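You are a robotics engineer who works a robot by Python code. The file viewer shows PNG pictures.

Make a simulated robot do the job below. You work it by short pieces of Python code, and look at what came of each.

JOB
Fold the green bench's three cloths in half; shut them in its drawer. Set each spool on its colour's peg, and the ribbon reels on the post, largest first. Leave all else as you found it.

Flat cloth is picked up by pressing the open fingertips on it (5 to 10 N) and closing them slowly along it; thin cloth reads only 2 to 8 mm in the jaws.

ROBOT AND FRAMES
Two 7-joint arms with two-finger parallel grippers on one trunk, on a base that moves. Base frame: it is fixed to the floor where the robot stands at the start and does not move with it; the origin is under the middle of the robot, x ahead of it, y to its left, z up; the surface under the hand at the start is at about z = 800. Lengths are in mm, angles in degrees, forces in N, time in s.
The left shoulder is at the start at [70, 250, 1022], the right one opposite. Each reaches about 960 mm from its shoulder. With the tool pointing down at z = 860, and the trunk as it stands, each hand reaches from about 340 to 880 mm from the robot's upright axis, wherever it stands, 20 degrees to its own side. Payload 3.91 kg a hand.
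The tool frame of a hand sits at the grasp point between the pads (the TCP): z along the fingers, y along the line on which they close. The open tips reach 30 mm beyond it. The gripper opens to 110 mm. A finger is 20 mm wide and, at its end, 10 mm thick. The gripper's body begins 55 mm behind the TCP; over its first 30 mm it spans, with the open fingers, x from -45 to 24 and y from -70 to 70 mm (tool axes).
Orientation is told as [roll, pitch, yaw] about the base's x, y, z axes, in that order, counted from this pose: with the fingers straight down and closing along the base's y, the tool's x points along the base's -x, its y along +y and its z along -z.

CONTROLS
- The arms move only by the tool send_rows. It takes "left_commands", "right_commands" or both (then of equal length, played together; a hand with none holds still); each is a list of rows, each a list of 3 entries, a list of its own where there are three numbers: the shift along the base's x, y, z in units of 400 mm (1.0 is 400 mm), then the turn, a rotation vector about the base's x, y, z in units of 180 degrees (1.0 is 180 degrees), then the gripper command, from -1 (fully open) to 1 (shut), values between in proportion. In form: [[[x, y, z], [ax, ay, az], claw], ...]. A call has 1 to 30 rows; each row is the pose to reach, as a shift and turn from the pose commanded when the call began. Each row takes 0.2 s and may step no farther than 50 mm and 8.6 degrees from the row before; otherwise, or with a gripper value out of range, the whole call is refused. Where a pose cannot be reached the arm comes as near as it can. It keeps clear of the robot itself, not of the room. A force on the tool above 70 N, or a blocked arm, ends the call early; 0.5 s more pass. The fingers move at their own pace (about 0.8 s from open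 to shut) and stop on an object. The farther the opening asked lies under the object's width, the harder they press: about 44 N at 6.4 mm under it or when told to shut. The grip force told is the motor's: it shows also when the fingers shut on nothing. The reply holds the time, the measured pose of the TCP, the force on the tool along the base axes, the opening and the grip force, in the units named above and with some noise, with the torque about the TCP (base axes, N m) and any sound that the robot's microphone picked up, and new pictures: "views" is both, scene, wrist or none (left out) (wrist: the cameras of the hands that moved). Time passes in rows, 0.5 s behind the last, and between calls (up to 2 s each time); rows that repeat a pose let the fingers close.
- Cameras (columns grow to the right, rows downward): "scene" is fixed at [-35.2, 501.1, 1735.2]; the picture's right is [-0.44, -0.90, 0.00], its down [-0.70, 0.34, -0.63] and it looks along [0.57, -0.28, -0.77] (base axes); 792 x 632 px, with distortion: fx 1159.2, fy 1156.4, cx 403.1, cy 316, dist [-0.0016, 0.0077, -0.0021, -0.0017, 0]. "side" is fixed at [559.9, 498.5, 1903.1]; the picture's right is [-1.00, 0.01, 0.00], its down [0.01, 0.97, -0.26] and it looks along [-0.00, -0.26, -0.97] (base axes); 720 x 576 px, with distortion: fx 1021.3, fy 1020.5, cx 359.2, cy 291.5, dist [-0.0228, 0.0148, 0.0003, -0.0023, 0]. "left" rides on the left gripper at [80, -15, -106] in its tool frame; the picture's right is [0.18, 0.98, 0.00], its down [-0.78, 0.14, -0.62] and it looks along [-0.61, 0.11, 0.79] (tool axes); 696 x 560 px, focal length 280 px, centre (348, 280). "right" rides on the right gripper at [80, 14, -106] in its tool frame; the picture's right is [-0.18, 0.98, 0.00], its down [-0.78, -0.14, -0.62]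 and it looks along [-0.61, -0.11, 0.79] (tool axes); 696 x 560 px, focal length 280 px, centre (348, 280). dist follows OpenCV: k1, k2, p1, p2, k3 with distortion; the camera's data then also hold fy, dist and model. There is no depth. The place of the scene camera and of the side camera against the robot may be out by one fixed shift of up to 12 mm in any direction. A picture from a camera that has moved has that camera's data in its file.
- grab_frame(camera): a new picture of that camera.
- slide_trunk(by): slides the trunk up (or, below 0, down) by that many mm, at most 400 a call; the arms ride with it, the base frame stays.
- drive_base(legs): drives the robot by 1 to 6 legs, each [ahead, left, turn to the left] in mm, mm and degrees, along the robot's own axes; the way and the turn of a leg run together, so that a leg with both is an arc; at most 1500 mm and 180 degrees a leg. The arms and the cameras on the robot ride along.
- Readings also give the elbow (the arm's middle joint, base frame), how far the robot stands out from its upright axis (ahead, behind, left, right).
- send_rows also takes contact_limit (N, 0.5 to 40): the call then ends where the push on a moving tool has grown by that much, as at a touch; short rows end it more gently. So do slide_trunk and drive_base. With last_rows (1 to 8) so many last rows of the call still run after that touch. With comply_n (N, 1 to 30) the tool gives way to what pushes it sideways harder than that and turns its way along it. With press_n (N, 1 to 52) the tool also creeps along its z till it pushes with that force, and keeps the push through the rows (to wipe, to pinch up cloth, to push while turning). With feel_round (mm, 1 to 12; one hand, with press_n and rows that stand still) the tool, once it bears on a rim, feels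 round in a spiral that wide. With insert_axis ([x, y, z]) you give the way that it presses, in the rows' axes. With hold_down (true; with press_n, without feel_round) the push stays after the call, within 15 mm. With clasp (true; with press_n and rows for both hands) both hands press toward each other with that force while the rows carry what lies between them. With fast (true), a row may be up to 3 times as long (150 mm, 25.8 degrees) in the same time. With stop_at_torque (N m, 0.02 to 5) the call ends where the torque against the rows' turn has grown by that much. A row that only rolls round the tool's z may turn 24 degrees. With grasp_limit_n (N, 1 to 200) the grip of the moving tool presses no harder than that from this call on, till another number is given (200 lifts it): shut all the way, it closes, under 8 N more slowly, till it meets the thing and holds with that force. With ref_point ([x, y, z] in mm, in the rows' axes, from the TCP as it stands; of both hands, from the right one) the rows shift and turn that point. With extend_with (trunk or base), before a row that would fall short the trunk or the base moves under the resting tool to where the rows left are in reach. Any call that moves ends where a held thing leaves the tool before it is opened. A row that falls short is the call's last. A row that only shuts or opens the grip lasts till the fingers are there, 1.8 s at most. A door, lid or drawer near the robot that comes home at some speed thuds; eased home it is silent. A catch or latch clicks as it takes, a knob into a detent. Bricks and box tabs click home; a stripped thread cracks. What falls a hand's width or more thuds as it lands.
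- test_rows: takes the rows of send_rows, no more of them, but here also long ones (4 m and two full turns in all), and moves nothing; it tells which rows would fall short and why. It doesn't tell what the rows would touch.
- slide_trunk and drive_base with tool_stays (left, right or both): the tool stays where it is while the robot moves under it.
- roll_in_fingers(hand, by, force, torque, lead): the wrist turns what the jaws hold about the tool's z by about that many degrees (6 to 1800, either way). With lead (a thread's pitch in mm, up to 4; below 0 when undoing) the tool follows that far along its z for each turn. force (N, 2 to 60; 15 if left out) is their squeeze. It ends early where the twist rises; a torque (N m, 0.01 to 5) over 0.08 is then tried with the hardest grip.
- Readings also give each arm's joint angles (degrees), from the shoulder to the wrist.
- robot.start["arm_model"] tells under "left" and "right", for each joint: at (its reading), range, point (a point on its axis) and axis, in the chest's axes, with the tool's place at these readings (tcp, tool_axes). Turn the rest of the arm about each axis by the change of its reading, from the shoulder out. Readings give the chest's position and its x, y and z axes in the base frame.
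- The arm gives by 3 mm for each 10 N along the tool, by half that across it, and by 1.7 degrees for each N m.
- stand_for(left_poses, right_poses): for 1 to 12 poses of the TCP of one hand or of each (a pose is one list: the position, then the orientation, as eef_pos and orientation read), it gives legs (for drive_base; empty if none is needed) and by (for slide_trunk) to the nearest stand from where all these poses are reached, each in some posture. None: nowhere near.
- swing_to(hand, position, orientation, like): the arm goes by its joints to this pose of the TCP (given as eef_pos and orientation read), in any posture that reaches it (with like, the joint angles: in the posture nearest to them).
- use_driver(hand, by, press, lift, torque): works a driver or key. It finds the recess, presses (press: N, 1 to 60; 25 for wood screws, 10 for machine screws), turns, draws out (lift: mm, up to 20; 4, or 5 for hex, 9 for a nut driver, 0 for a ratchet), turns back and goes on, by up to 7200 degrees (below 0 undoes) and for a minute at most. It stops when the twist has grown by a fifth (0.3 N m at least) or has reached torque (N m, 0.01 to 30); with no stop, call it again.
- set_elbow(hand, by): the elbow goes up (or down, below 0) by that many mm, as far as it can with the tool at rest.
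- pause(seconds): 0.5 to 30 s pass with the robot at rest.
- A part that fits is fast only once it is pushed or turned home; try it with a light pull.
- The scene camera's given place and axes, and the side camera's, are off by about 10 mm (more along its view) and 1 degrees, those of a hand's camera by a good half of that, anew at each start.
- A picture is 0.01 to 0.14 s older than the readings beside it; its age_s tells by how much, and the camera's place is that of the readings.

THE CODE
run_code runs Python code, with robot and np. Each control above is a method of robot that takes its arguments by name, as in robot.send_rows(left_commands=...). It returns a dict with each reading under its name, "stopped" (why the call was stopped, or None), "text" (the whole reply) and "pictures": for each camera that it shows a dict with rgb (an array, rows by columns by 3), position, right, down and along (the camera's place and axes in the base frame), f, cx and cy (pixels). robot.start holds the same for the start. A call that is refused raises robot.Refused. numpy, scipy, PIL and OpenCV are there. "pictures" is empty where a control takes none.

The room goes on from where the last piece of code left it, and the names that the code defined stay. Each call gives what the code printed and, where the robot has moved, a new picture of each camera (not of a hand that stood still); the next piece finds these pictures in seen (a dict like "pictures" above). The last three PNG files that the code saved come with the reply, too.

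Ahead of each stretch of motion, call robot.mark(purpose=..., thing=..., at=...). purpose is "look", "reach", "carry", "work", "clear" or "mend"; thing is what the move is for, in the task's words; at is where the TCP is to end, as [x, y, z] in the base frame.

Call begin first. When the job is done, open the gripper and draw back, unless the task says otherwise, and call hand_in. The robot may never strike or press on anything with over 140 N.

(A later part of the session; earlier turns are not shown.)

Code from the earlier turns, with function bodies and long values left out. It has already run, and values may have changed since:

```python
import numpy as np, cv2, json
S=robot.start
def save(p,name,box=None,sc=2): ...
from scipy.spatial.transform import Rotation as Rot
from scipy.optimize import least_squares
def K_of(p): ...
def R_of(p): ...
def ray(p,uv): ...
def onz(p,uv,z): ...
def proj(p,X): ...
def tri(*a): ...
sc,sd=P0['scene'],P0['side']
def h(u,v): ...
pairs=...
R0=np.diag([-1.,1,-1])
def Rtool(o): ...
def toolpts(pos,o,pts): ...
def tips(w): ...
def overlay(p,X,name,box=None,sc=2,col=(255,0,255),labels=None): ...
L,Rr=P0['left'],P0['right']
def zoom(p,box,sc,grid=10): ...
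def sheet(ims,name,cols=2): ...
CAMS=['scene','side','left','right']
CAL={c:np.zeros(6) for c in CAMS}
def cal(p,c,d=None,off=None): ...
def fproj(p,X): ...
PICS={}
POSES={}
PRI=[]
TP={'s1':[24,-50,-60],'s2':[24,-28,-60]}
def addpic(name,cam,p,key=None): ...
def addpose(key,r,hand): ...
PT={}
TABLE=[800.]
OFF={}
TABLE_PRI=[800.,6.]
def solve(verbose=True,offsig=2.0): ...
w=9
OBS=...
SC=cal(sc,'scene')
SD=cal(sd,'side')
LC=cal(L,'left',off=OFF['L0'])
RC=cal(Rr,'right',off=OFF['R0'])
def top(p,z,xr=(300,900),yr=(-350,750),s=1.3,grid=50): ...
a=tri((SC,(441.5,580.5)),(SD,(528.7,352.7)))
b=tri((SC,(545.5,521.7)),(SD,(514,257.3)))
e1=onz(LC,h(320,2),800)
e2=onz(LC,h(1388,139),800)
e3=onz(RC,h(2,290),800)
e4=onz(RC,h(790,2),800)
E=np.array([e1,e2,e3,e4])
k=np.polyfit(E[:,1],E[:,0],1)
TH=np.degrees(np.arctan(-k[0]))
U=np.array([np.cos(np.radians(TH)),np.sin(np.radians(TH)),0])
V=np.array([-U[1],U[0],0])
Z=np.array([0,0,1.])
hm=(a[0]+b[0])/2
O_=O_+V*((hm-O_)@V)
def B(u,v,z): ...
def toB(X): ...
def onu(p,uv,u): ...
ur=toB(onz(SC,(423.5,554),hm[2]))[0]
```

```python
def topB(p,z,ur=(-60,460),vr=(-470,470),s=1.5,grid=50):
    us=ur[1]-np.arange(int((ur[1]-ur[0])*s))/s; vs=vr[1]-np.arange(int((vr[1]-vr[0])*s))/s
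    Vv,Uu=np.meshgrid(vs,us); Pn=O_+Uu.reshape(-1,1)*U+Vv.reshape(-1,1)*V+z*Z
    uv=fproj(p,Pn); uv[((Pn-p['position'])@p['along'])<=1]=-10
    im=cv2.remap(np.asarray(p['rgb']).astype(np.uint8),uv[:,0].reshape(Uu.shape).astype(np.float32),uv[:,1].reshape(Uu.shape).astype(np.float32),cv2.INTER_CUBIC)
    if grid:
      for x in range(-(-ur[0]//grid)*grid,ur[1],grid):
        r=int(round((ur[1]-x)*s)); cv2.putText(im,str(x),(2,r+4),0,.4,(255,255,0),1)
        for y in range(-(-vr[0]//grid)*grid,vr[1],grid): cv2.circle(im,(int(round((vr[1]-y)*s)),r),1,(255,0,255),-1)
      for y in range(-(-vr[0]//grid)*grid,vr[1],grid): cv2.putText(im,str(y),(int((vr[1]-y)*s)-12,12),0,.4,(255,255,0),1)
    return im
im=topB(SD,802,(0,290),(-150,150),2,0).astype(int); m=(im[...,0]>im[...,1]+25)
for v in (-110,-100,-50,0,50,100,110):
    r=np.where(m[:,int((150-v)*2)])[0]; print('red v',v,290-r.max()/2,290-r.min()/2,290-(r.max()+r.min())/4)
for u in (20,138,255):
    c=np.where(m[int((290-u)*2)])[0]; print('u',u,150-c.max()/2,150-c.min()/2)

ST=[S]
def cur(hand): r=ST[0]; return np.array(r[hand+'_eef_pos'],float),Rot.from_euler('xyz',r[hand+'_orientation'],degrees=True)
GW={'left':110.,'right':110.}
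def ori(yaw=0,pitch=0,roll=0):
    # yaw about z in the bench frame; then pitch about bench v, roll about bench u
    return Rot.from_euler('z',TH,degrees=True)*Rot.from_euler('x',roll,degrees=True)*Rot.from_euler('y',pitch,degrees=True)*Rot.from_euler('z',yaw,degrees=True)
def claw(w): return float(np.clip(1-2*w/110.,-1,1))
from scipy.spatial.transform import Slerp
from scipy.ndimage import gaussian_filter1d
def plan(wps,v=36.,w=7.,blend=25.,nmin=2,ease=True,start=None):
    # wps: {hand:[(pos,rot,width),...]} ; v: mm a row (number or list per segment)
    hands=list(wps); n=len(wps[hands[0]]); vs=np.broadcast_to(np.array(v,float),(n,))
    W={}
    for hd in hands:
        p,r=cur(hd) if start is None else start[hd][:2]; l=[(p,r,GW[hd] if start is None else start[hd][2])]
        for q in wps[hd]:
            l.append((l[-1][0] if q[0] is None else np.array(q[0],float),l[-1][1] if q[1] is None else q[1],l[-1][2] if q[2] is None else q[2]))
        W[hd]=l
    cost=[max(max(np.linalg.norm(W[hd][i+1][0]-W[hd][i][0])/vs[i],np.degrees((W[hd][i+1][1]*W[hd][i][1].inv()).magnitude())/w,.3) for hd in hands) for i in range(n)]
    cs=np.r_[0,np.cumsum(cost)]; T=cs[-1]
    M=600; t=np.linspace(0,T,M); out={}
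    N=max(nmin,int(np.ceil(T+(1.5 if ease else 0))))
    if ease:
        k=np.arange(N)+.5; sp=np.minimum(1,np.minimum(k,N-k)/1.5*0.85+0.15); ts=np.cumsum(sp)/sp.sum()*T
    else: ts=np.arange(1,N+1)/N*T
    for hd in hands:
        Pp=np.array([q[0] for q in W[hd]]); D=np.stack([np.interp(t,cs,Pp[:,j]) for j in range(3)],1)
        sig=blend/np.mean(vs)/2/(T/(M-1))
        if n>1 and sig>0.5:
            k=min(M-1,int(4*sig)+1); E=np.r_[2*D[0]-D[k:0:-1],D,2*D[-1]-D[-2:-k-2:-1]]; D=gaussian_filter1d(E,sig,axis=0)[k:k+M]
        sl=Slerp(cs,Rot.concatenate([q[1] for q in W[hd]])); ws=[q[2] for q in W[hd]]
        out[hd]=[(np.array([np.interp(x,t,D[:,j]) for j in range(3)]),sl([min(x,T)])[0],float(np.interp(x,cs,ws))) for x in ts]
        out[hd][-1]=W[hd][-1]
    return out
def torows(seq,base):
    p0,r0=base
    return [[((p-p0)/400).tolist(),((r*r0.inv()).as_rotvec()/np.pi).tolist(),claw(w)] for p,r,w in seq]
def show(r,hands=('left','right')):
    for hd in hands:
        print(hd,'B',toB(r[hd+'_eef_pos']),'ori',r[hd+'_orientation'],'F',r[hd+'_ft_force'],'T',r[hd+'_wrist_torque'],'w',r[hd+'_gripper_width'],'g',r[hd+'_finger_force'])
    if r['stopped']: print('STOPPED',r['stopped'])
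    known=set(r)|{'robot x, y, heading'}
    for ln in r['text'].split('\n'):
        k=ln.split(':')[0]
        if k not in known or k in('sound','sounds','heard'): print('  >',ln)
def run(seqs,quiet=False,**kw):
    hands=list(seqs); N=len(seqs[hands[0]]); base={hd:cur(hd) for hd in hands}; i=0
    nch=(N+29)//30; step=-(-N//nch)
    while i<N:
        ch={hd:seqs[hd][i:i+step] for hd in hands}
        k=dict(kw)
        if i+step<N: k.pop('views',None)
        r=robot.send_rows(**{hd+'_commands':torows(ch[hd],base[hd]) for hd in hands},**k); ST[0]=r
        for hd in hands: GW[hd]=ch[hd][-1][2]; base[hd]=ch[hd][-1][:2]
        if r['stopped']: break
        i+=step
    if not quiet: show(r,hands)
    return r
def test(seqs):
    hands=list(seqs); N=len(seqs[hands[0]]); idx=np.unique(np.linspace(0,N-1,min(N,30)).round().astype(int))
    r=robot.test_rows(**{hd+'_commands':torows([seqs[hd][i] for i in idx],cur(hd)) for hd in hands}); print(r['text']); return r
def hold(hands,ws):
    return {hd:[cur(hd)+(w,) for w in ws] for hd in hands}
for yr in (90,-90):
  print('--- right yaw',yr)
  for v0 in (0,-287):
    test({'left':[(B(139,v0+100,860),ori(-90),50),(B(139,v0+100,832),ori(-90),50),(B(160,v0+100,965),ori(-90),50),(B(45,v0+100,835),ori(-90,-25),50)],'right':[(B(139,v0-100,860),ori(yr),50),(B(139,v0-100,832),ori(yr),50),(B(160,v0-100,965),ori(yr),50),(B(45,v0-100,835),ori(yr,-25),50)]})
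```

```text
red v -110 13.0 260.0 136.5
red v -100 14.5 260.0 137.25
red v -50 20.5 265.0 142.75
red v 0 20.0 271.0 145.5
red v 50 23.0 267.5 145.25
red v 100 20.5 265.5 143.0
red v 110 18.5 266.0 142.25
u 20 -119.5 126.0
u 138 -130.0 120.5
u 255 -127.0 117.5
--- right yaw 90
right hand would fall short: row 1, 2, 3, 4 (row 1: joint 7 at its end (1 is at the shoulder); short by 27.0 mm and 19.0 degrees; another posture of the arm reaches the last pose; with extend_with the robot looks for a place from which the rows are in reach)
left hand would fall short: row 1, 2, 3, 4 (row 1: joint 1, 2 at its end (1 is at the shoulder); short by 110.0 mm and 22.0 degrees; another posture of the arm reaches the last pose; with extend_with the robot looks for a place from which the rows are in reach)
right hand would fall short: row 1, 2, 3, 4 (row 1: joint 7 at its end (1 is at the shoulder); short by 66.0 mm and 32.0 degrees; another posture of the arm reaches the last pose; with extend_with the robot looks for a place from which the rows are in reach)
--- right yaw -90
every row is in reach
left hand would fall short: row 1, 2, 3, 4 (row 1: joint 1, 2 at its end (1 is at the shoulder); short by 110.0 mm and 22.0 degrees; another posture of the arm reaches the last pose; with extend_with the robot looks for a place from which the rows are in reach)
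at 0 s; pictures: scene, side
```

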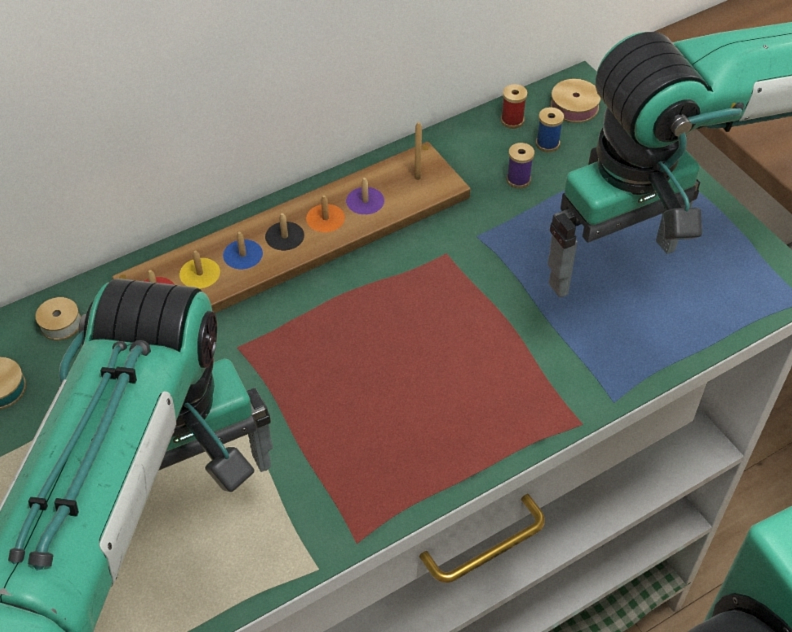

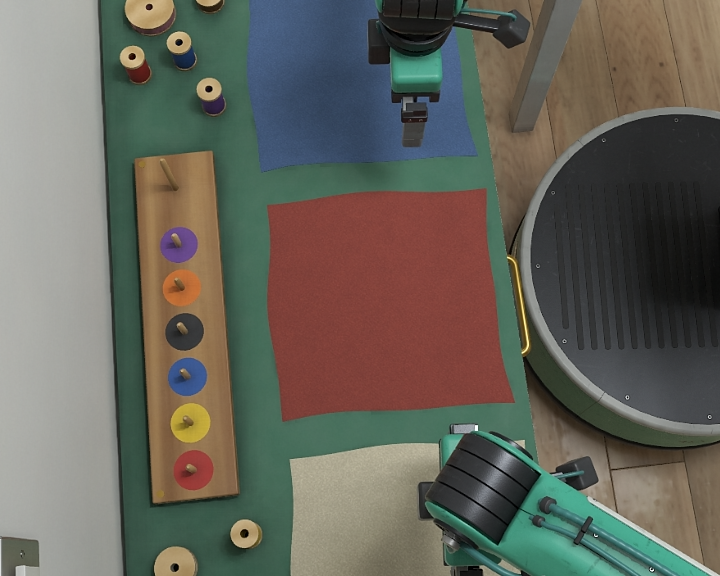

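```python
AM=S['arm_model']
def rodr(a,t):
    Kx=np.array([[0,-a[2],a[1]],[a[2],0,-a[0]],[-a[1],a[0],0]]); return np.eye(3)+np.sin(t)*Kx+(1-np.cos(t))*Kx@Kx
MD={hd:dict(at=np.array(AM[hd]['at']),rg=np.array(AM[hd]['range']),pt=np.array(AM[hd]['point']),ax=np.array(AM[hd]['axis'])/np.linalg.norm(AM[hd]['axis'],axis=1)[:,None],tcp=np.array(AM[hd]['tcp']),R=np.array(AM[hd]['tool_axes']).T) for hd in('left','right')}
def fk(hd,q):
    m=MD[hd];R=np.eye(3);t=np.zeros(3);pts=[];axs=[]
    for i in range(7):
        pts.append(R@m['pt'][i]+t);axs.append(R@m['ax'][i])
        Ri=rodr(m['ax'][i],np.radians(q[i]-m['at'][i]));t=t+R@(m['pt'][i]-Ri@m['pt'][i]);R=R@Ri
    return R@m['tcp']+t,R@m['R'],np.array(pts),np.array(axs)
def chest(r=None):
    r=ST[0] if r is None else r
    return np.array(r['chest position'],float),np.array(r['chest axes'],float).T
def stand(u,v,z=1021.4,hd=0): return B(u,v,z),Rot.from_euler('z',TH+hd,degrees=True).as_matrix()
def ik(hd,pos,rot,q0,ch=None,wq=.02):
    cp,cR=chest() if ch is None else ch
    pt=cR.T@(pos-cp);Rt=cR.T@rot.as_matrix()@R0;rg=MD[hd]['rg'];q0=np.clip(q0,rg[:,0]+1e-3,rg[:,1]-1e-3)
    def f(q):
        p,R,_,_=fk(hd,q);return np.r_[p-pt,np.degrees(Rot.from_matrix(R@Rt.T).as_rotvec())*3,wq*(q-q0)]
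    s=least_squares(f,q0,bounds=(rg[:,0],rg[:,1]));e=np.linalg.norm(s.fun[:6])
    return s.x,e,fk(hd,s.x)[2]@cR.T+cp
rng=np.random.default_rng(0)
def allik(hd,pos,rot,ch=None,n=40):
    out=[]
    for i in range(n):
        rg=MD[hd]['rg'];q,e,pts=ik(hd,pos,rot,rng.uniform(rg[:,0],rg[:,1]),ch)
        if e<2: out.append((min((q-rg[:,0]).min(),(rg[:,1]-q).min()),q,toB(pts[3])))
    return sorted(out,key=lambda a:-a[0])
for v in (100,-187):
    print('left v',v)
    for m,q,el in allik('left',B(139,v,832),ori(-90))[:14]: print(round(m),q,el)
print(np.linalg.norm(MD['left']['pt'][3]-MD['left']['pt'][1]),np.linalg.norm(MD['left']['pt'][5]-MD['left']['pt'][3]))
for v in (100,50,0,-50,-100):
    print(v,end=' ');test({'left':[(B(139,v,860),ori(-90),50),(B(139,v,832),ori(-90),50),(B(160,v,965),ori(-90),50),(B(45,v,835),ori(-90,-25),50)]})
```

```text
left v 100
23 [ 106.2   58.7 -110.   114.   -84.8   81.1  148.6] [ -68.4  401.9 1077.5]
22 [ 84.8  60.  -83.6 114.1  88.4 -92.8 -31. ] [ -68.5  406.5 1004.4]
14 [-51.6 130.5  40.1 114.1 -74.   64.3 145.3] [ -67.7  365.2 1177.5]
13 [-53.2 129.3  42.6 114.  -75.1  66.  145.8] [ -67.8  370.4 1168.1]
12 [-46.9 134.8  32.8 114.1 -69.7  58.9 143.3] [ -67.3  345.6 1207.4]
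7 [  60.4   54.6  -52.5  114.    79.3 -107.9  -32.7] [-68.  386.7 911.4]
7 [-59.2 125.9  51.  114.  -78.7  71.2 147.2] [ -68.1  384.6 1137.6]
0 [  52.3   50.   -41.2  114.1   74.5 -115.   -34.4] [-67.6 367.6 870.3]
0 [-66.  123.2  60.  114.1  98.1 -76.2 -32. ] [ -68.3  394.9 1107.7]
0 [-39.4 147.   18.2 114.  -56.3  45.9 135. ] [ -66.1  281.7 1271.4]
0 [ 133.    45.3 -147.   114.   -69.8   59.   143.3] [ -67.3  346.1 1206.7]
0 [-39.4 147.   18.2 114.  -56.3  45.9 135. ] [ -66.1  281.7 1271.4]
0 [ 133.    45.3 -147.   114.   -69.8   59.   143.4] [ -67.3  346.1 1206.7]
0 [  52.3   50.   -41.1  114.1   74.5 -115.   -34.4] [-67.7 367.6 870.3]
left v -187
36 [ 106.7   17.7 -110.6   98.9  104.   -72.9   -8.7] [  66.   161.  1126.3]
25 [ 115.8   13.4 -122.2   98.9  113.7  -62.9  -12.4] [  49.7  134.4 1183.3]
15 [  79.9   19.6  -77.6   98.9   81.9 -100.3   -7.3] [ 72.9 172.1 958.8]
8 [ 128.     3.  -139.    98.9  -46.2   48.6  156.1] [   9.7   69.1 1256.4]
1 [  72.8   17.5  -68.7   98.9 -104.5  107.7  171.1] [ 65.4 159.8 914.2]
0 [  66.1   14.5  -60.2   98.9   68.6 -115.   -11.4] [ 53.9 141.  872.1]
0 [  76.3   18.7  -73.    98.9 -101.3  104.   172. ] [ 69.6 166.7 936.1]
0 [ 133.2   -3.9 -147.    98.9  -31.8   42.7  146. ] [ -17.1   25.5 1282.3]
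0 [  76.3   18.7  -73.1   98.9 -101.2  104.   172. ] [ 69.7 166.7 936.4]
0 [  76.4   18.7  -73.2   98.9 -101.1  103.9  172. ] [ 69.8 166.9 937. ]
0 [ 103.7   18.7 -106.8   98.9  -78.8   76.1  172. ] [  69.6  166.8 1107.2]
0 [  66.1   14.5  -60.2   98.9   68.6 -115.   -11.4] [ 53.9 141.  872.1]
0 [  66.1   14.5  -60.2   98.9   68.6 -115.   -11.4] [ 53.9 141.  872.1]
0 [  66.1   14.5  -60.2   98.9   68.6 -115.   -11.4] [ 53.9 141.  872.1]
400.484818688549 370.55068479224275
100 every row is in reach
50 every row is in reach
0 every row is in reach
-50 every row is in reach
-100 left hand would fall short: row 1, 2, 3, 4 (row 1: joint 1, 2 at its end (1 is at the shoulder); short by 27.0 mm and 6.0 degrees; another posture of the arm reaches the last pose; with extend_with the robot looks for a place from which the rows are in reach)
at 0 s; pictures: scene, side
```

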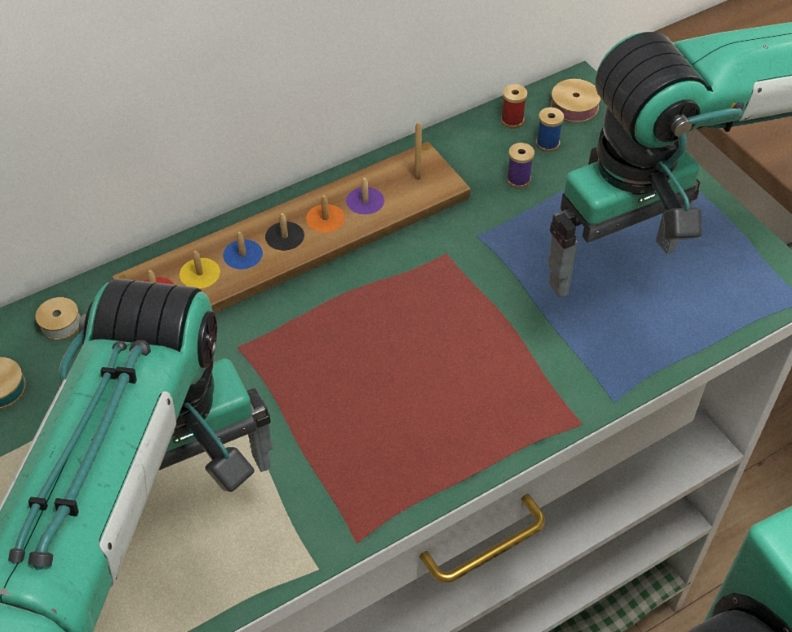

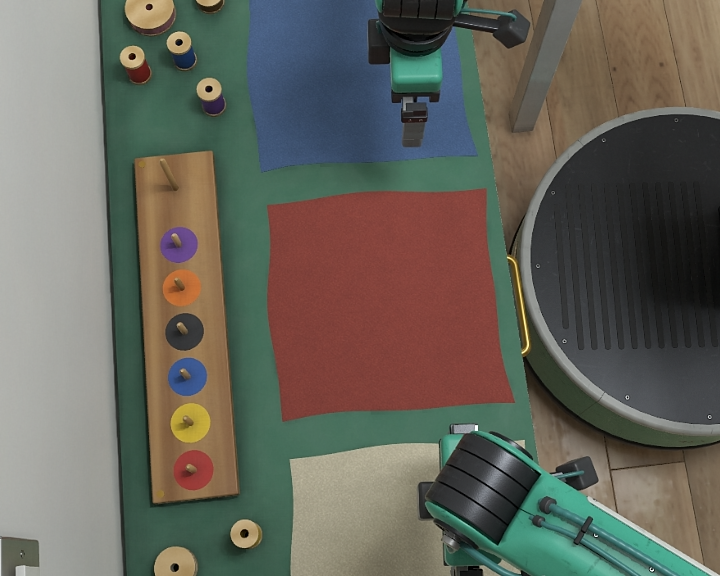

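```python
q0=np.array(S['left_joint angles']);cp,cR=chest()
for like in ([100,60,-103,114,95,-84,-31],[110,55,-115,114,100,-78,-31],[90,60,-90,114,90,-90,-31]):
    q1,e,pts=ik('left',B(143,99,900),ori(-90),np.array(like,float));print(q1,e)
    for t in np.linspace(0,1,7):
        p,R,pts,_=fk('left',q0+t*(q1-q0));X=cR@p+cp;Rw=cR@R
        tp=np.array(tips(110))@Rw.T+X
        print('  ',toB(X),'tipmin',tp[:,2].min().round(),'zaxis',np.round(Rw[:,2],2).tolist(),'elb',toB(cR@pts[3]+cp))
```

```text
[106.3  58.9 -99.7 112.4  99.4 -90.8 -32. ] 0.0013716883532506419
   [ 94.4 233.4 904.5] tipmin 874.0 zaxis [0.0, -0.0, -1.0] elb [-200.3  450.7 1155. ]
   [ 74.4 284.4 894. ] tipmin 858.0 zaxis [0.03, -0.08, -1.0] elb [-255.   476.6 1110.7]
   [ 69.1 284.5 866.3] tipmin 824.0 zaxis [0.04, -0.21, -0.98] elb [-267.6  487.5 1049.1]
   [ 83.3 243.1 844.8] tipmin 798.0 zaxis [0.02, -0.3, -0.95] elb [-237.   482.9  997.8]
   [106.  181.6 844.2] tipmin 799.0 zaxis [-0.02, -0.31, -0.95] elb [-177.3  464.8  980.5]
   [126.3 126.  864.1] tipmin 825.0 zaxis [-0.04, -0.21, -0.98] elb [-112.6  436.5 1009.2]
   [143.  99. 900.] tipmin 870.0 zaxis [0.0, -0.0, -1.0] elb [ -69.7  402.3 1081.3]
[ 116.5   57.3 -112.5  112.4  103.   -84.9  -33.2] 0.0011918554559467178
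   [ 94.4 233.4 904.5] tipmin 874.0 zaxis [0.0, -0.0, -1.0] elb [-200.3  450.7 1155. ]
   [ 73.7 283.8 890.9] tipmin 854.0 zaxis [0.04, -0.11, -0.99] elb [-257.6  477.4 1108.9]
   [ 70.1 277.3 860. ] tipmin 815.0 zaxis [0.05, -0.25, -0.97] elb [-267.7  487.8 1044.8]
   [ 86.5 226.6 838.9] tipmin 789.0 zaxis [0.03, -0.35, -0.94] elb [-231.1  481.6  995.6]
   [108.7 159.7 840.9] tipmin 794.0 zaxis [-0.02, -0.36, -0.93] elb [-166.6  461.4  987.5]
   [126.7 108.7 862.4] tipmin 823.0 zaxis [-0.04, -0.24, -0.97] elb [-104.4  431.7 1031.1]
   [143.  99. 900.] tipmin 870.0 zaxis [0.0, -0.0, -1.0] elb [ -75.1  397.2 1118.1]
[ 95.8  59.2 -86.7 112.4  96.  -96.6 -31.2] 0.0014581186539956246
   [ 94.4 233.4 904.5] tipmin 874.0 zaxis [0.0, -0.0, -1.0] elb [-200.3  450.7 1155. ]
   [ 75.1 284.3 896.2] tipmin 862.0 zaxis [0.03, -0.07, -1.0] elb [-252.3  476.1 1111. ]
   [ 68.6 289.2 871.1] tipmin 830.0 zaxis [0.03, -0.17, -0.98] elb [-266.1  487.2 1050.5]
   [ 80.6 255.1 849.8] tipmin 805.0 zaxis [0.01, -0.26, -0.97] elb [-240.   483.4  997.2]
   [103.2 198.4 846.9] tipmin 803.0 zaxis [-0.02, -0.27, -0.96] elb [-184.2  466.2  972.1]
   [125.3 139.9 865. ] tipmin 827.0 zaxis [-0.04, -0.19, -0.98] elb [-118.   438.1  987.8]
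   [143.  99. 900.] tipmin 870.0 zaxis [0.0, -0.0, -1.0] elb [ -64.4  402.8 1045.5]
at 0 s; pictures: none, as the robot has not moved
```

```python
robot.mark(purpose='reach',thing='red cloth',at=B(143.5,96,832).tolist())
r=run(plan({'left':[(B(105,215,975),ori(-45),50)],'right':[(B(138,-105,900),ori(-90),50)]}))
def eul(r): return r.as_euler('xyz',degrees=True).tolist()
q0=np.array(r['left_joint angles']);cp,cR=chest()
q1,e,pts=ik('left',B(143.5,96,920),ori(-90),np.array([100,60,-95,113,97,-92,-31.]));print(q0,q1,e)
mn=1e9
for t in np.linspace(0,1,9):
    p,R,pts,_=fk('left',q0+t*(q1-q0));X=cR@p+cp;tp=np.array(tips(50))@(cR@R).T+X;mn=min(mn,tp[:,2].min())
    print('  ',toB(X),'tipmin',tp[:,2].min().round())
if mn>835:
    r=robot.swing_to(hand='left',position=B(143.5,96,920).tolist(),orientation=eul(ori(-90)),like=q1.tolist());ST[0]=r;show(r);print(r['left_joint angles'],r['right_joint angles'])
```

```text
left B [104.  214.1 976.4] ori [0.0, -0.2, -39.6] F [-0.5, 0.2, -0.1] T [-0.01, -0.05, 0.0] w 48.8 g 0.1
right B [ 136.8 -105.3  900.5] ori [0.1, -0.3, -84.9] F [0.3, -0.1, -0.1] T [0.01, 0.04, -0.01] w 49.2 g 0.1
[-23.3 115.5  32.4 113.7 113.8 -86.4  -4.6] [103.4  58.4 -93.  111.7  99.6 -95.2 -31.3] 0.0007834206251330026
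   [100.4 213.1 978.6] tipmin 948.0
   [ 82.9 269.9 970.4] tipmin 939.0
   [ 70.4 297.1 946.2] tipmin 912.0
   [ 70.1 293.8 916.3] tipmin 880.0
   [ 81.9 264.6 891.9] tipmin 854.0
   [ 99.9 218.7 880.3] tipmin 843.0
   [117.8 167.8 882.8] tipmin 846.0
   [132.1 123.6 896.9] tipmin 863.0
   [143.5  96.  920. ] tipmin 890.0
left B [142.9  95.3 919.7] ori [0.1, -0.1, -84.7] F [-0.2, 0.1, -0.4] T [-0.01, -0.01, 0.01] w 48.8 g 0.0
right B [ 136.8 -106.1  900.7] ori [0.1, -0.3, -84.9] F [0.1, 0.0, -0.1] T [0.0, 0.02, 0.0] w 49.2 g 0.0
[100.5, 58.7, -88.9, 112.6, 98.7, -97.0, -30.3] [97.5, 5.8, -88.5, 88.4, -83.0, 92.6, -12.2]
at 10 s; pictures: scene, right, left, side
```

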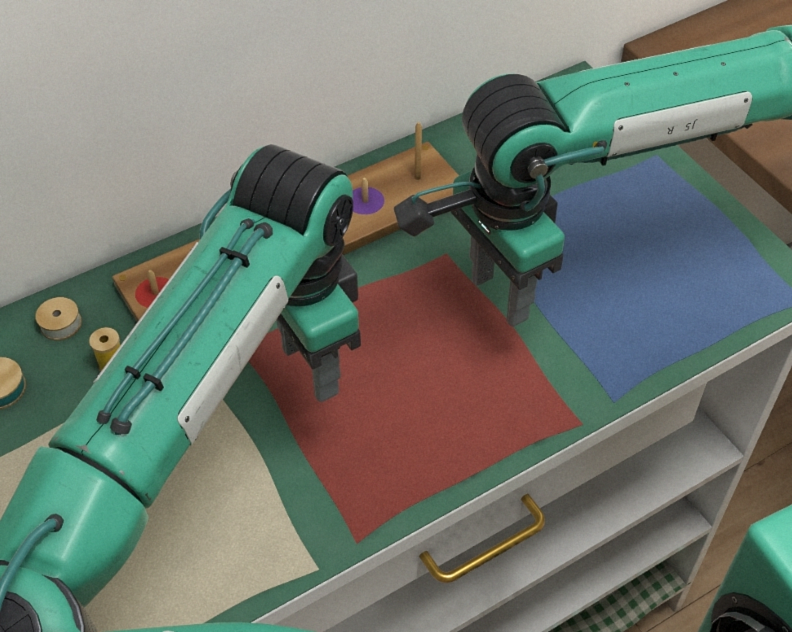

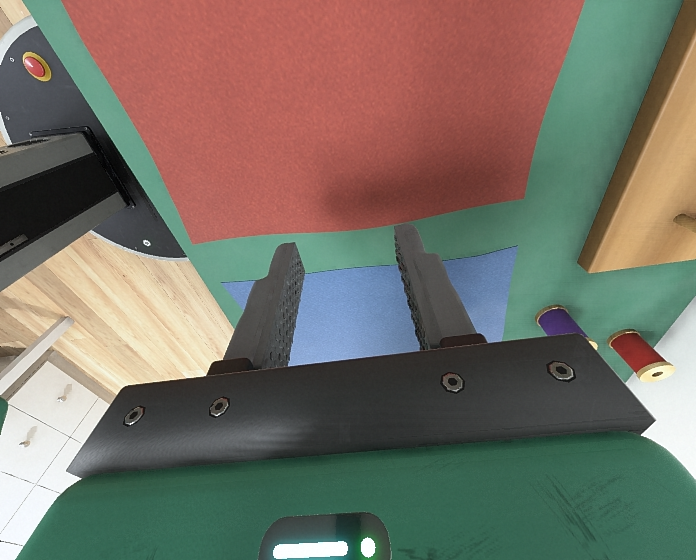

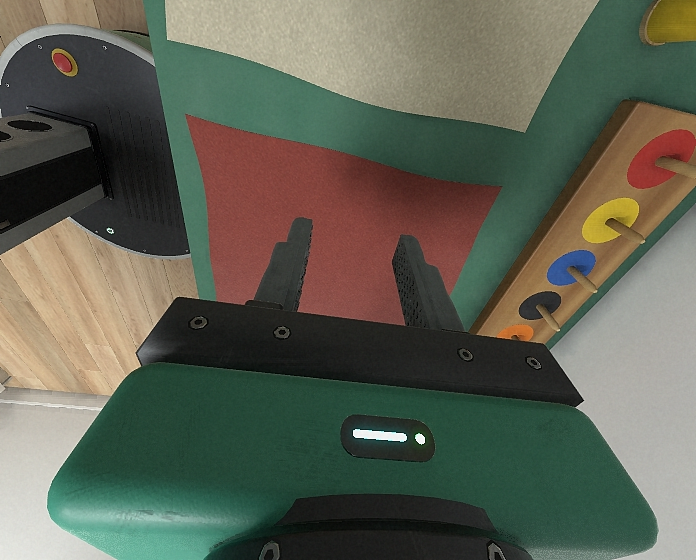

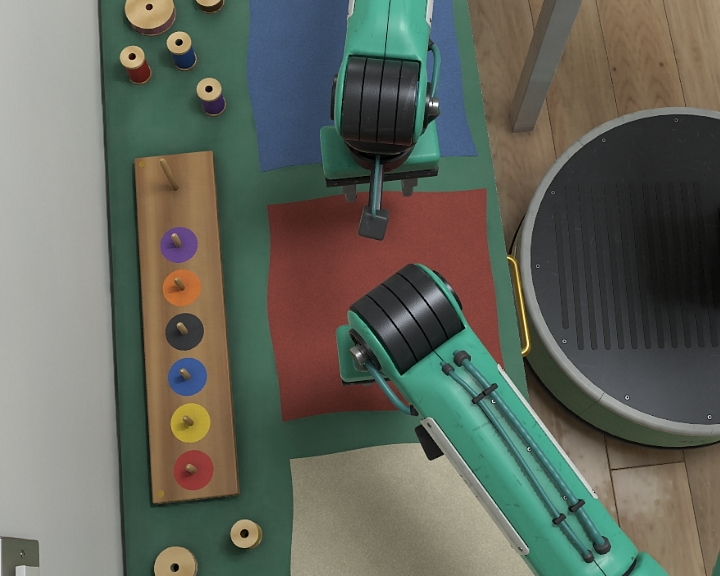

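```python
P1=dict(seen);r=ST[0]
addpose('L1',r,'left');addpose('R1',r,'right');addpic('L1','left',P1['left'],'L1');addpic('R1','right',P1['right'],'R1')
l1={'redNL':(186.5,113.7),'redFL':(502,186),'creamNR':(167,41),'creamFR':(526,132)}
r1={'redNR':(193,243),'redFR':(525,198),'blueNL':(221,282),'blueFL':(518,246)}
for nm,d,c in (('L1',l1,'left'),('R1',r1,'right')):
    for k,a in d.items():
        print(nm,k,toB(onz(cal(P1[c],c),a,802)),toB(PT[k]) if k in PT else None); OBS.append((nm,k,a,1.))
OBS+=[('sd0','creamFR',h(580,918),.7),('sc0','blueFR',(657,155),1.),('R1','red_sp',(657,372),1.)]
PRI+=[('creamFR',2,('table',1.5),.7),('blueFR',2,('table',1.5),.7)]
s=solve()
for k in PT: print(k,toB(PT[k]))
```

```text
L1 redNL [ 20.2 126.1 802. ] [ 15.7 126.4 801.6]
L1 redFL [266.4 118.6 802. ] [265.6 119.  802. ]
L1 creamNR [ 14.9 164.9 802. ] [ 11.3 167.4 801.9]
L1 creamFR [263.4 158.6 802. ] None
R1 redNR [  11.5 -122.   802. ] [  11.4 -120.   801.4]
R1 redFR [ 262.5 -130.8  802. ] [ 260.4 -126.9  801.8]
R1 blueNL [  15.5 -162.5  802. ] [  15.6 -160.7  802.2]
R1 blueFL [ 265.3 -171.9  802. ] [ 263.7 -168.1  802. ]
cost 24.175982662265056 table 800.1036942225301
scene [16.16, 7.03, -2.42, -1.03, 0.28, 0.44]
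side [-5.66, -13.42, 14.88, 0.22, 0.01, 0.45]
left [-2.29, 2.85, -3.78, 0.44, -0.03, 0.06]
right [-0.29, -2.38, 12.66, 0.23, 0.62, 0.06]
off {'L0': array([ 0.9, -2.1,  1.7]), 'L1': array([-1.8,  0.3,  2. ]), 'R0': array([ 1. ,  1. , -2.1]), 'R1': array([-0.2,  1.1, -1.5])} {'s1': array([ 22.1, -45.4, -62.8]), 's2': array([ 22.3, -24.7, -63. ])}
  big L0 ('T', 'L0', (-9, 55, 30)) [ 1.  -1.4]
blueFL [ 264.3 -169.3  801.9]
blueNL [  16.1 -161.6  801.8]
blueNR [  12.5 -407.1  801.6]
blue_sp [ 341.5 -319.2  845.1]
boardFL [407.1 189.  814.3]
boardFR [ 404.7 -196.4  814.2]
boardNR [ 316.7 -193.9  816.1]
creamNL [ 16.9 413.4 801.6]
creamNR [ 12.2 166.3 801.6]
mauve [ 376.8 -384.   820.7]
post_bot [ 360.9 -153.9  817.4]
post_top [ 360.2 -154.3  896.4]
purp_sp [ 311.7 -257.6  845.4]
purple_top [361.3 -87.1 849.7]
redFL [266.4 118.1 801.7]
redFR [ 261.2 -128.2  801.7]
redNL [ 16.7 125.6 801.3]
redNR [  11.9 -121.   801.1]
red_sp [ 396.2 -308.5  843.5]
red_top [362.1 160.3 849.1]
yellowpeg_top [362.4 111.  848.4]
blueFR [ 260.3 -415.7  801.6]
creamFR [262.8 158.8 801.7]
at 10 s; pictures: none, as the robot has not moved
```

```python
robot.mark(purpose='reach',thing='red cloth',at=B(145,95,831).tolist())
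r=run(plan({'left':[(B(145.5,95,836),ori(-89),50)],'right':[(B(139,-107,839),ori(-89),50)]},v=25))
def still(hands,ws,**kw):
    r=robot.send_rows(**{hd+'_commands':[[[0,0,0],[0,0,0],claw(w)] for w in ws] for hd in hands},**kw);ST[0]=r
    for hd in hands: GW[hd]=ws[-1]
    show(r,hands);return r
LR=('left','right')
r=still(LR,[50]*6,press_n=7)
print(r['text'])
```

```text
left B [145.9  94.9 835.8] ori [-0.2, -0.1, -84.2] F [-0.2, 0.1, 0.0] T [-0.01, -0.02, 0.01] w 48.8 g 0.0
right B [ 139.3 -107.2  838.8] ori [-0.2, 0.3, -84.0] F [0.2, -0.1, 0.0] T [0.01, 0.03, 0.0] w 49.2 g 0.0
left B [145.6  95.3 829.8] ori [0.0, 0.0, -84.2] F [-1.2, 0.5, 7.2] T [0.04, -0.06, 0.02] w 48.8 g 0.1
right B [ 138.7 -106.7  834.1] ori [0.3, 0.4, -84.0] F [-0.4, 1.3, 7.9] T [0.0, -0.13, 0.01] w 49.2 g 0.0
clock: 12.3
left_eef_pos: [527.6, 296.0, 829.8]
left_orientation: [0.0, 0.0, -84.2]
left_ft_force: [-1.2, 0.5, 7.2]
left_mean force: [-0.41, 0.3, 3.41]
left_wrist_torque: [0.04, -0.06, 0.02]
left_gripper_width: 48.8
left_finger_force: 0.1
left_joint angles: [93.0, 59.1, -93.6, 113.4, 90.8, -88.4, -29.9]
left_elbow: [292.0, 582.9, 1031.9]
right_eef_pos: [538.8, 94.2, 834.1]
right_orientation: [0.3, 0.4, -84.0]
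right_ft_force: [-0.4, 1.3, 7.9]
right_mean force: [-0.12, 0.62, 4.34]
right_wrist_torque: [0.0, -0.13, 0.01]
right_gripper_width: 49.2
right_finger_force: 0.0
right_joint angles: [92.3, 6.2, -92.1, 89.1, -87.9, 87.6, -13.1]
right_elbow: [470.0, -272.9, 1037.2]
left joints allow a turn about the tool's z of: [140.0, -200.0]
right joints allow a turn about the tool's z of: [180.0, -150.0]
trunk travel left (down, up): [-457.0, 483.0]
robot x, y, heading: [1.1, -0.9, -0.5]
stands out: [600.0, 290.0, 660.0, 330.0]
chest position: [2.7, 1.4, 1021.3]
chest axes: [[1.0, 0.0001, -0.0026], [-0.0001, 1.0, -0.0013], [0.0026, 0.0013, 1.0]]
at 12 s; pictures: scene, right, left, side
```

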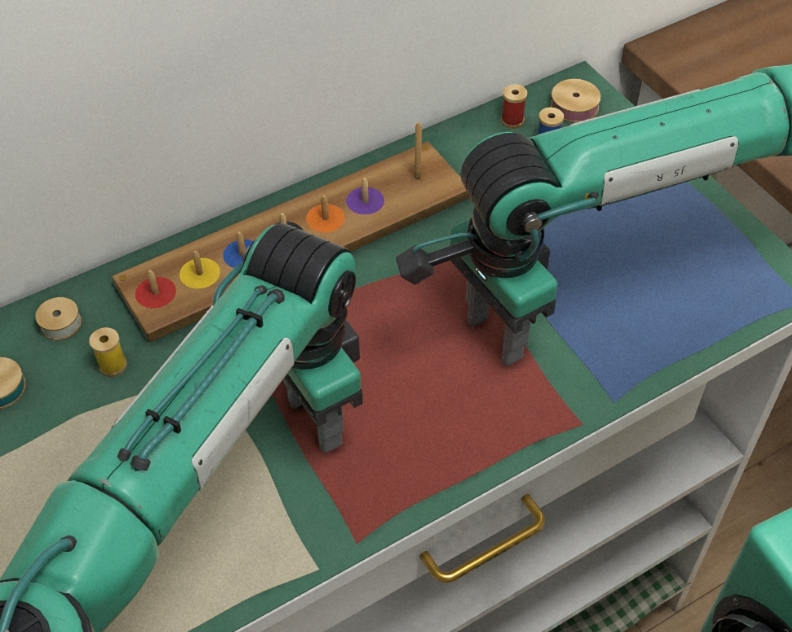

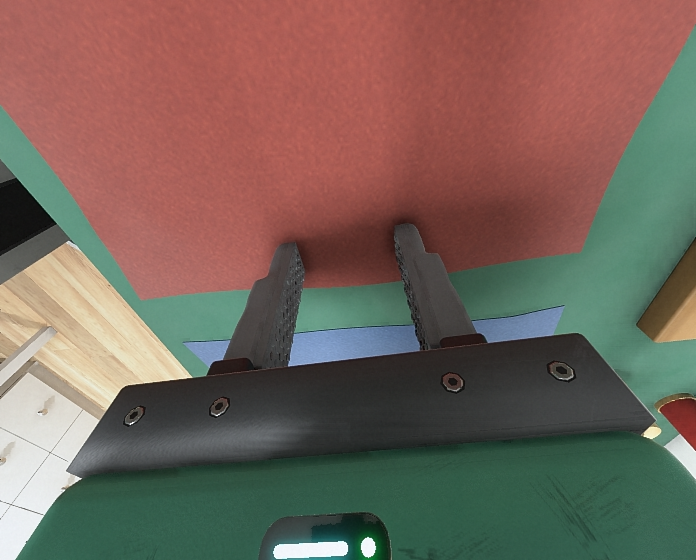

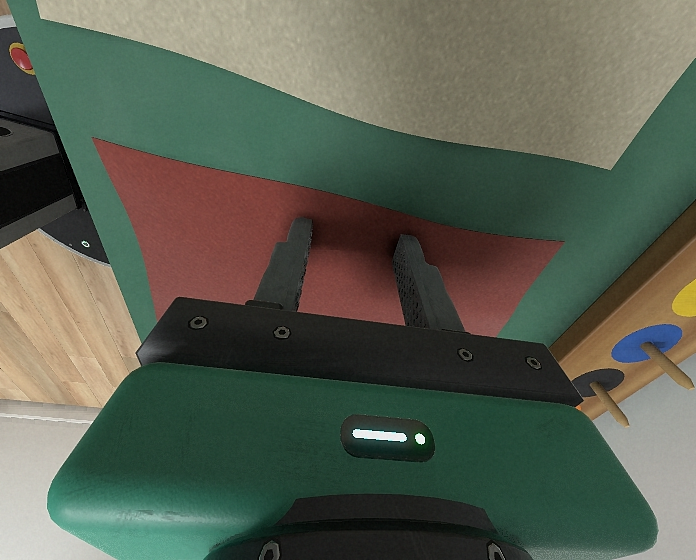

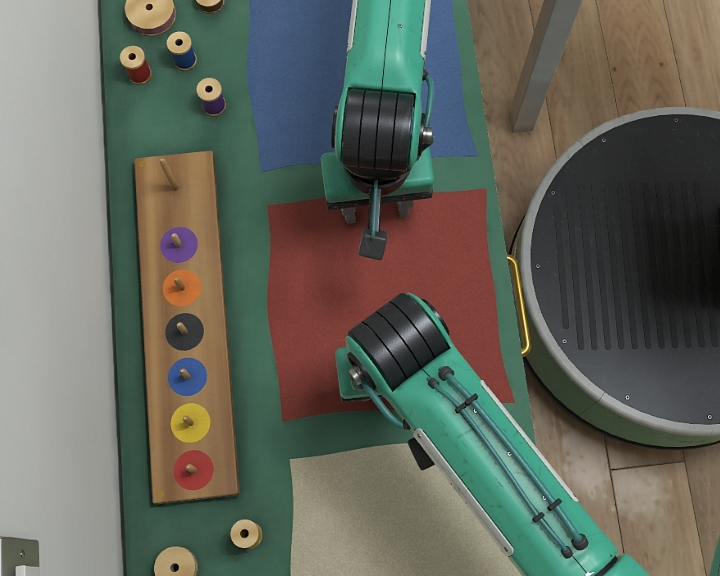

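```python
robot.mark(purpose='work',thing='red cloth',at=ST[0]['left_eef_pos'])
r=still(LR,[44,38,32,26,20,14,7,0,0,0],press_n=7)
```

```text
left B [145.6  94.9 829.8] ori [0.3, 0.2, -83.9] F [1.1, -0.1, 5.8] T [0.02, -0.03, -0.02] w 2.0 g 38.5
right B [ 138.3 -106.8  834. ] ori [0.2, 0.1, -83.9] F [-1.4, -0.8, 8.7] T [-0.07, 0.06, -0.02] w 2.0 g 42.2
at 16 s; pictures: scene, right, left, side
```

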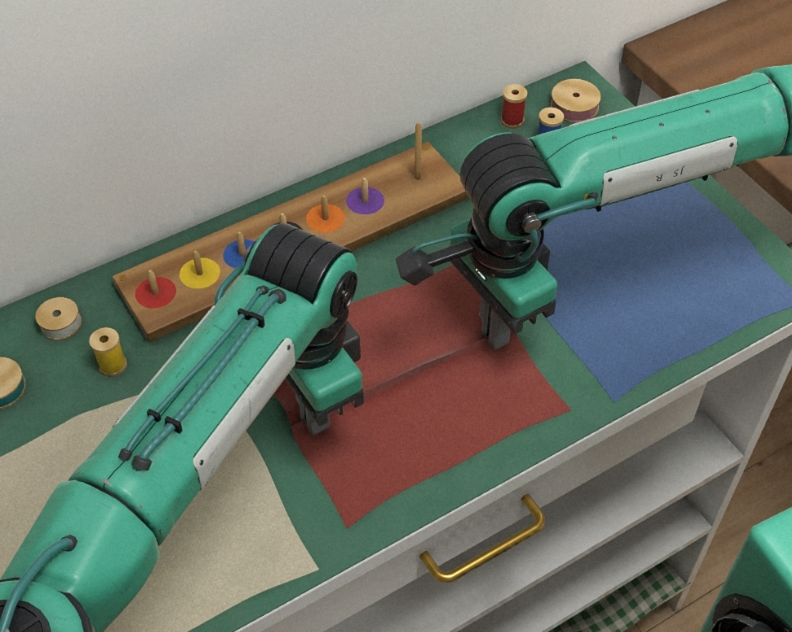

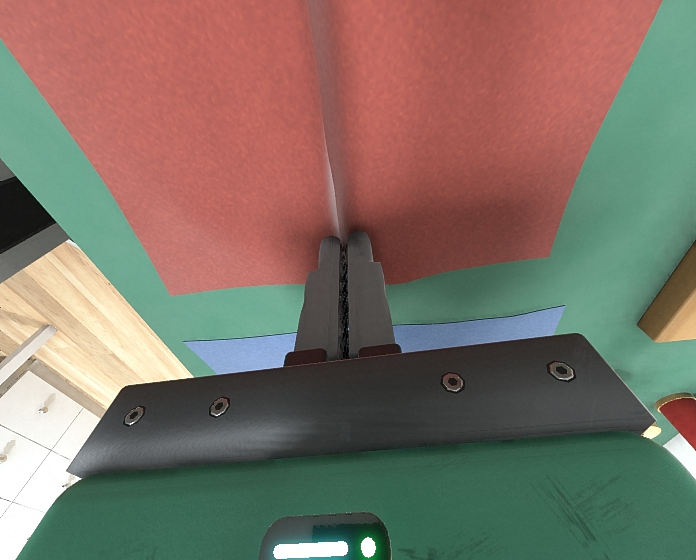

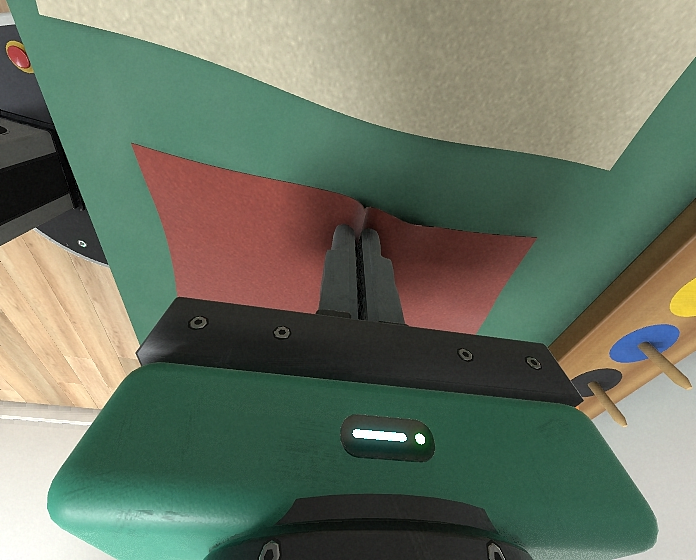

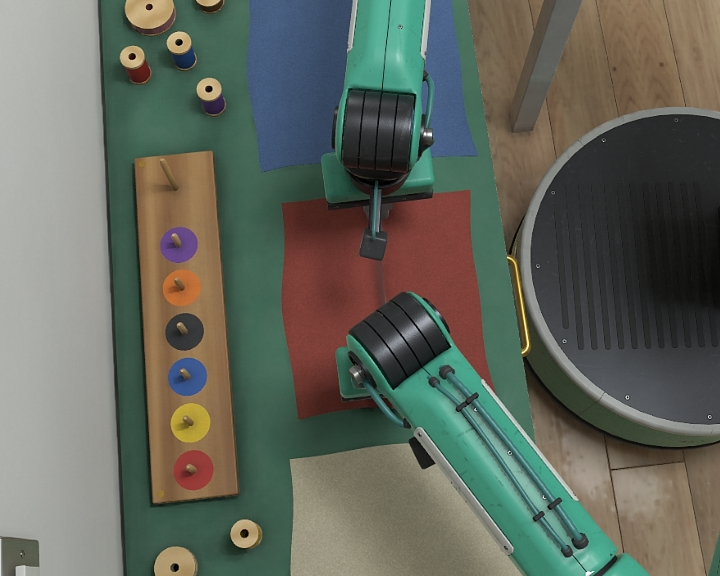

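```python
P=seen
print(toB(onz(cal(P['left'],'left'),(132,143),802)),toB(onz(cal(P['left'],'left'),(537,237),802)),toB(onz(cal(P['right'],'right'),(171,295),802)),toB(onz(cal(P['right'],'right'),(551,257),802)))
robot.mark(purpose='work',thing='red cloth',at=B(175,95,968).tolist())
r=run(plan({'left':[(B(146,95,900),None,0),(B(176,95,968),None,0)],'right':[(B(139,-107,904),None,0),(B(172,-107,972),None,0)]},v=20,blend=40))
```

```text
[ 37.8 126.5 802. ] [248.1 118.3 802. ] [  29.7 -123.6  802. ] [ 246.2 -132.9  802. ]
left B [176.1  95.4 964.4] ori [-0.1, -0.1, -84.2] F [-0.1, -1.0, -0.3] T [-0.05, -0.02, 0.0] w 2.0 g 38.8
right B [ 172.8 -107.2  968.6] ori [0.0, 0.2, -83.9] F [0.1, 1.2, -0.1] T [0.02, 0.02, 0.0] w 2.0 g 42.6
at 19 s; pictures: scene, right, left, side
```

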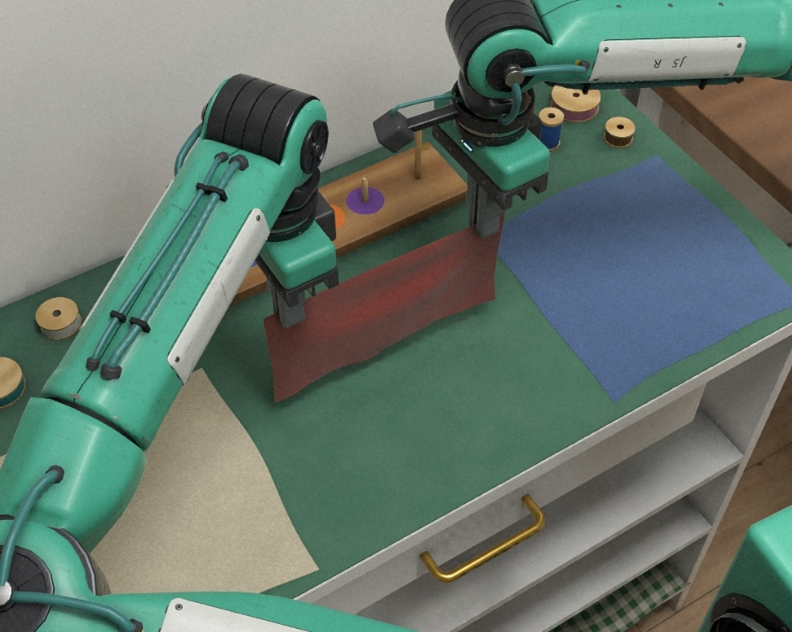

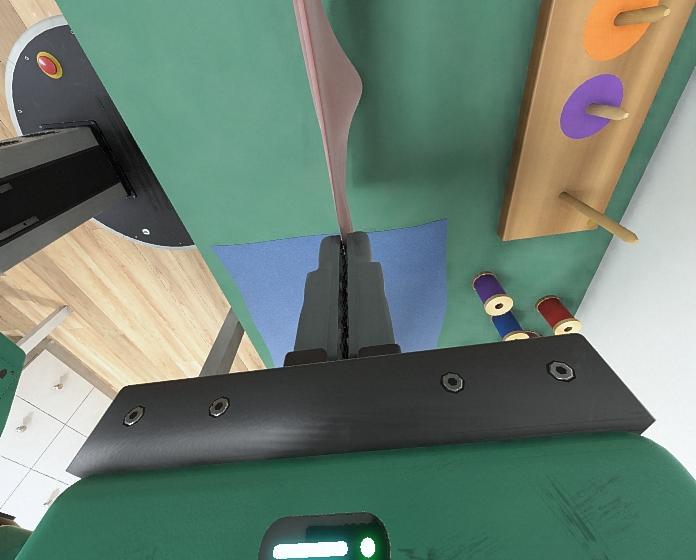

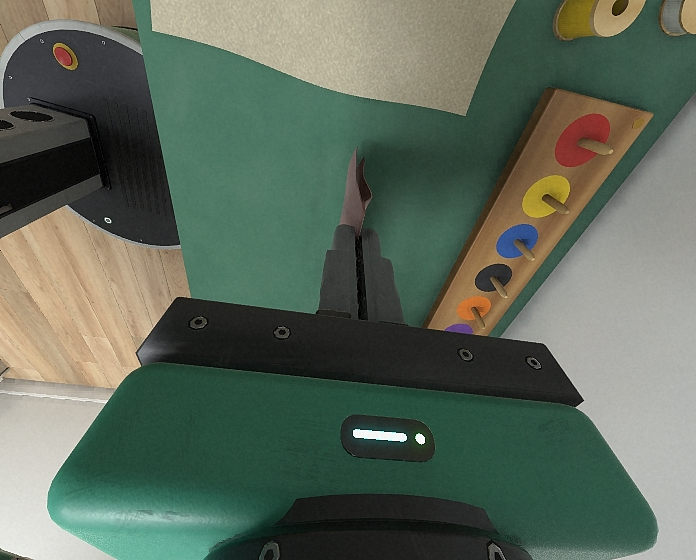

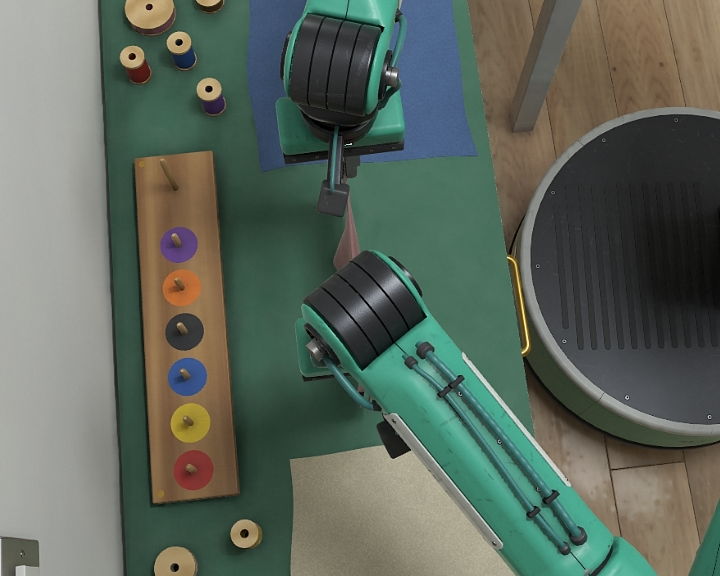

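```python
P2=dict(seen); r2=ST[0]
DZ={'left':-2.,'right':2.}   # told z minus true z near the bench
def tipw(hd,u,v,z,rot,w):
    zax=rot.apply([0,0,-1.]); return (B(u,v,z+DZ[hd])-30*zax,rot,w)
def lay_wps(vl,vr,u0,u1,zf,pitch=-28,yaw=-89,L=107,du=(2,-2)):
    out={}
    for hd,v,d in (('left',vl,du[0]),('right',vr,du[1])):
        out[hd]=[tipw(hd,u0+d,v,zf+L+3,ori(yaw,pitch*.15),0),tipw(hd,u1+12+d,v,zf+18,ori(yaw,pitch),0),tipw(hd,u1+d,v,zf+9,ori(yaw,pitch),0)]
    return out
w_=lay_wps(95,-107,167,52,800)
sq=plan(w_,v=16,blend=20);test(sq)
robot.mark(purpose='work',thing='red cloth',at=w_['left'][-1][0].tolist())
r=run(sq)
```

```text
left hand would fall short: row 13, 14 (row 13: joint 4 at its end (1 is at the shoulder); short by 9.0 mm and 1.0 degrees; the last pose is in reach with the trunk moved by 100.0 mm; with extend_with the robot looks for a place from which the rows are in reach)
left B [ 52.7  95.1 842.4] ori [27.1, -0.7, -83.7] F [0.1, -1.0, -0.1] T [-0.05, 0.02, -0.03] w 2.0 g 38.5
right B [  41.1 -106.7  841.5] ori [28.0, -0.5, -83.9] F [0.4, 1.5, -0.1] T [0.03, 0.07, 0.01] w 2.0 g 42.0
at 22 s; pictures: scene, right, left, side
```

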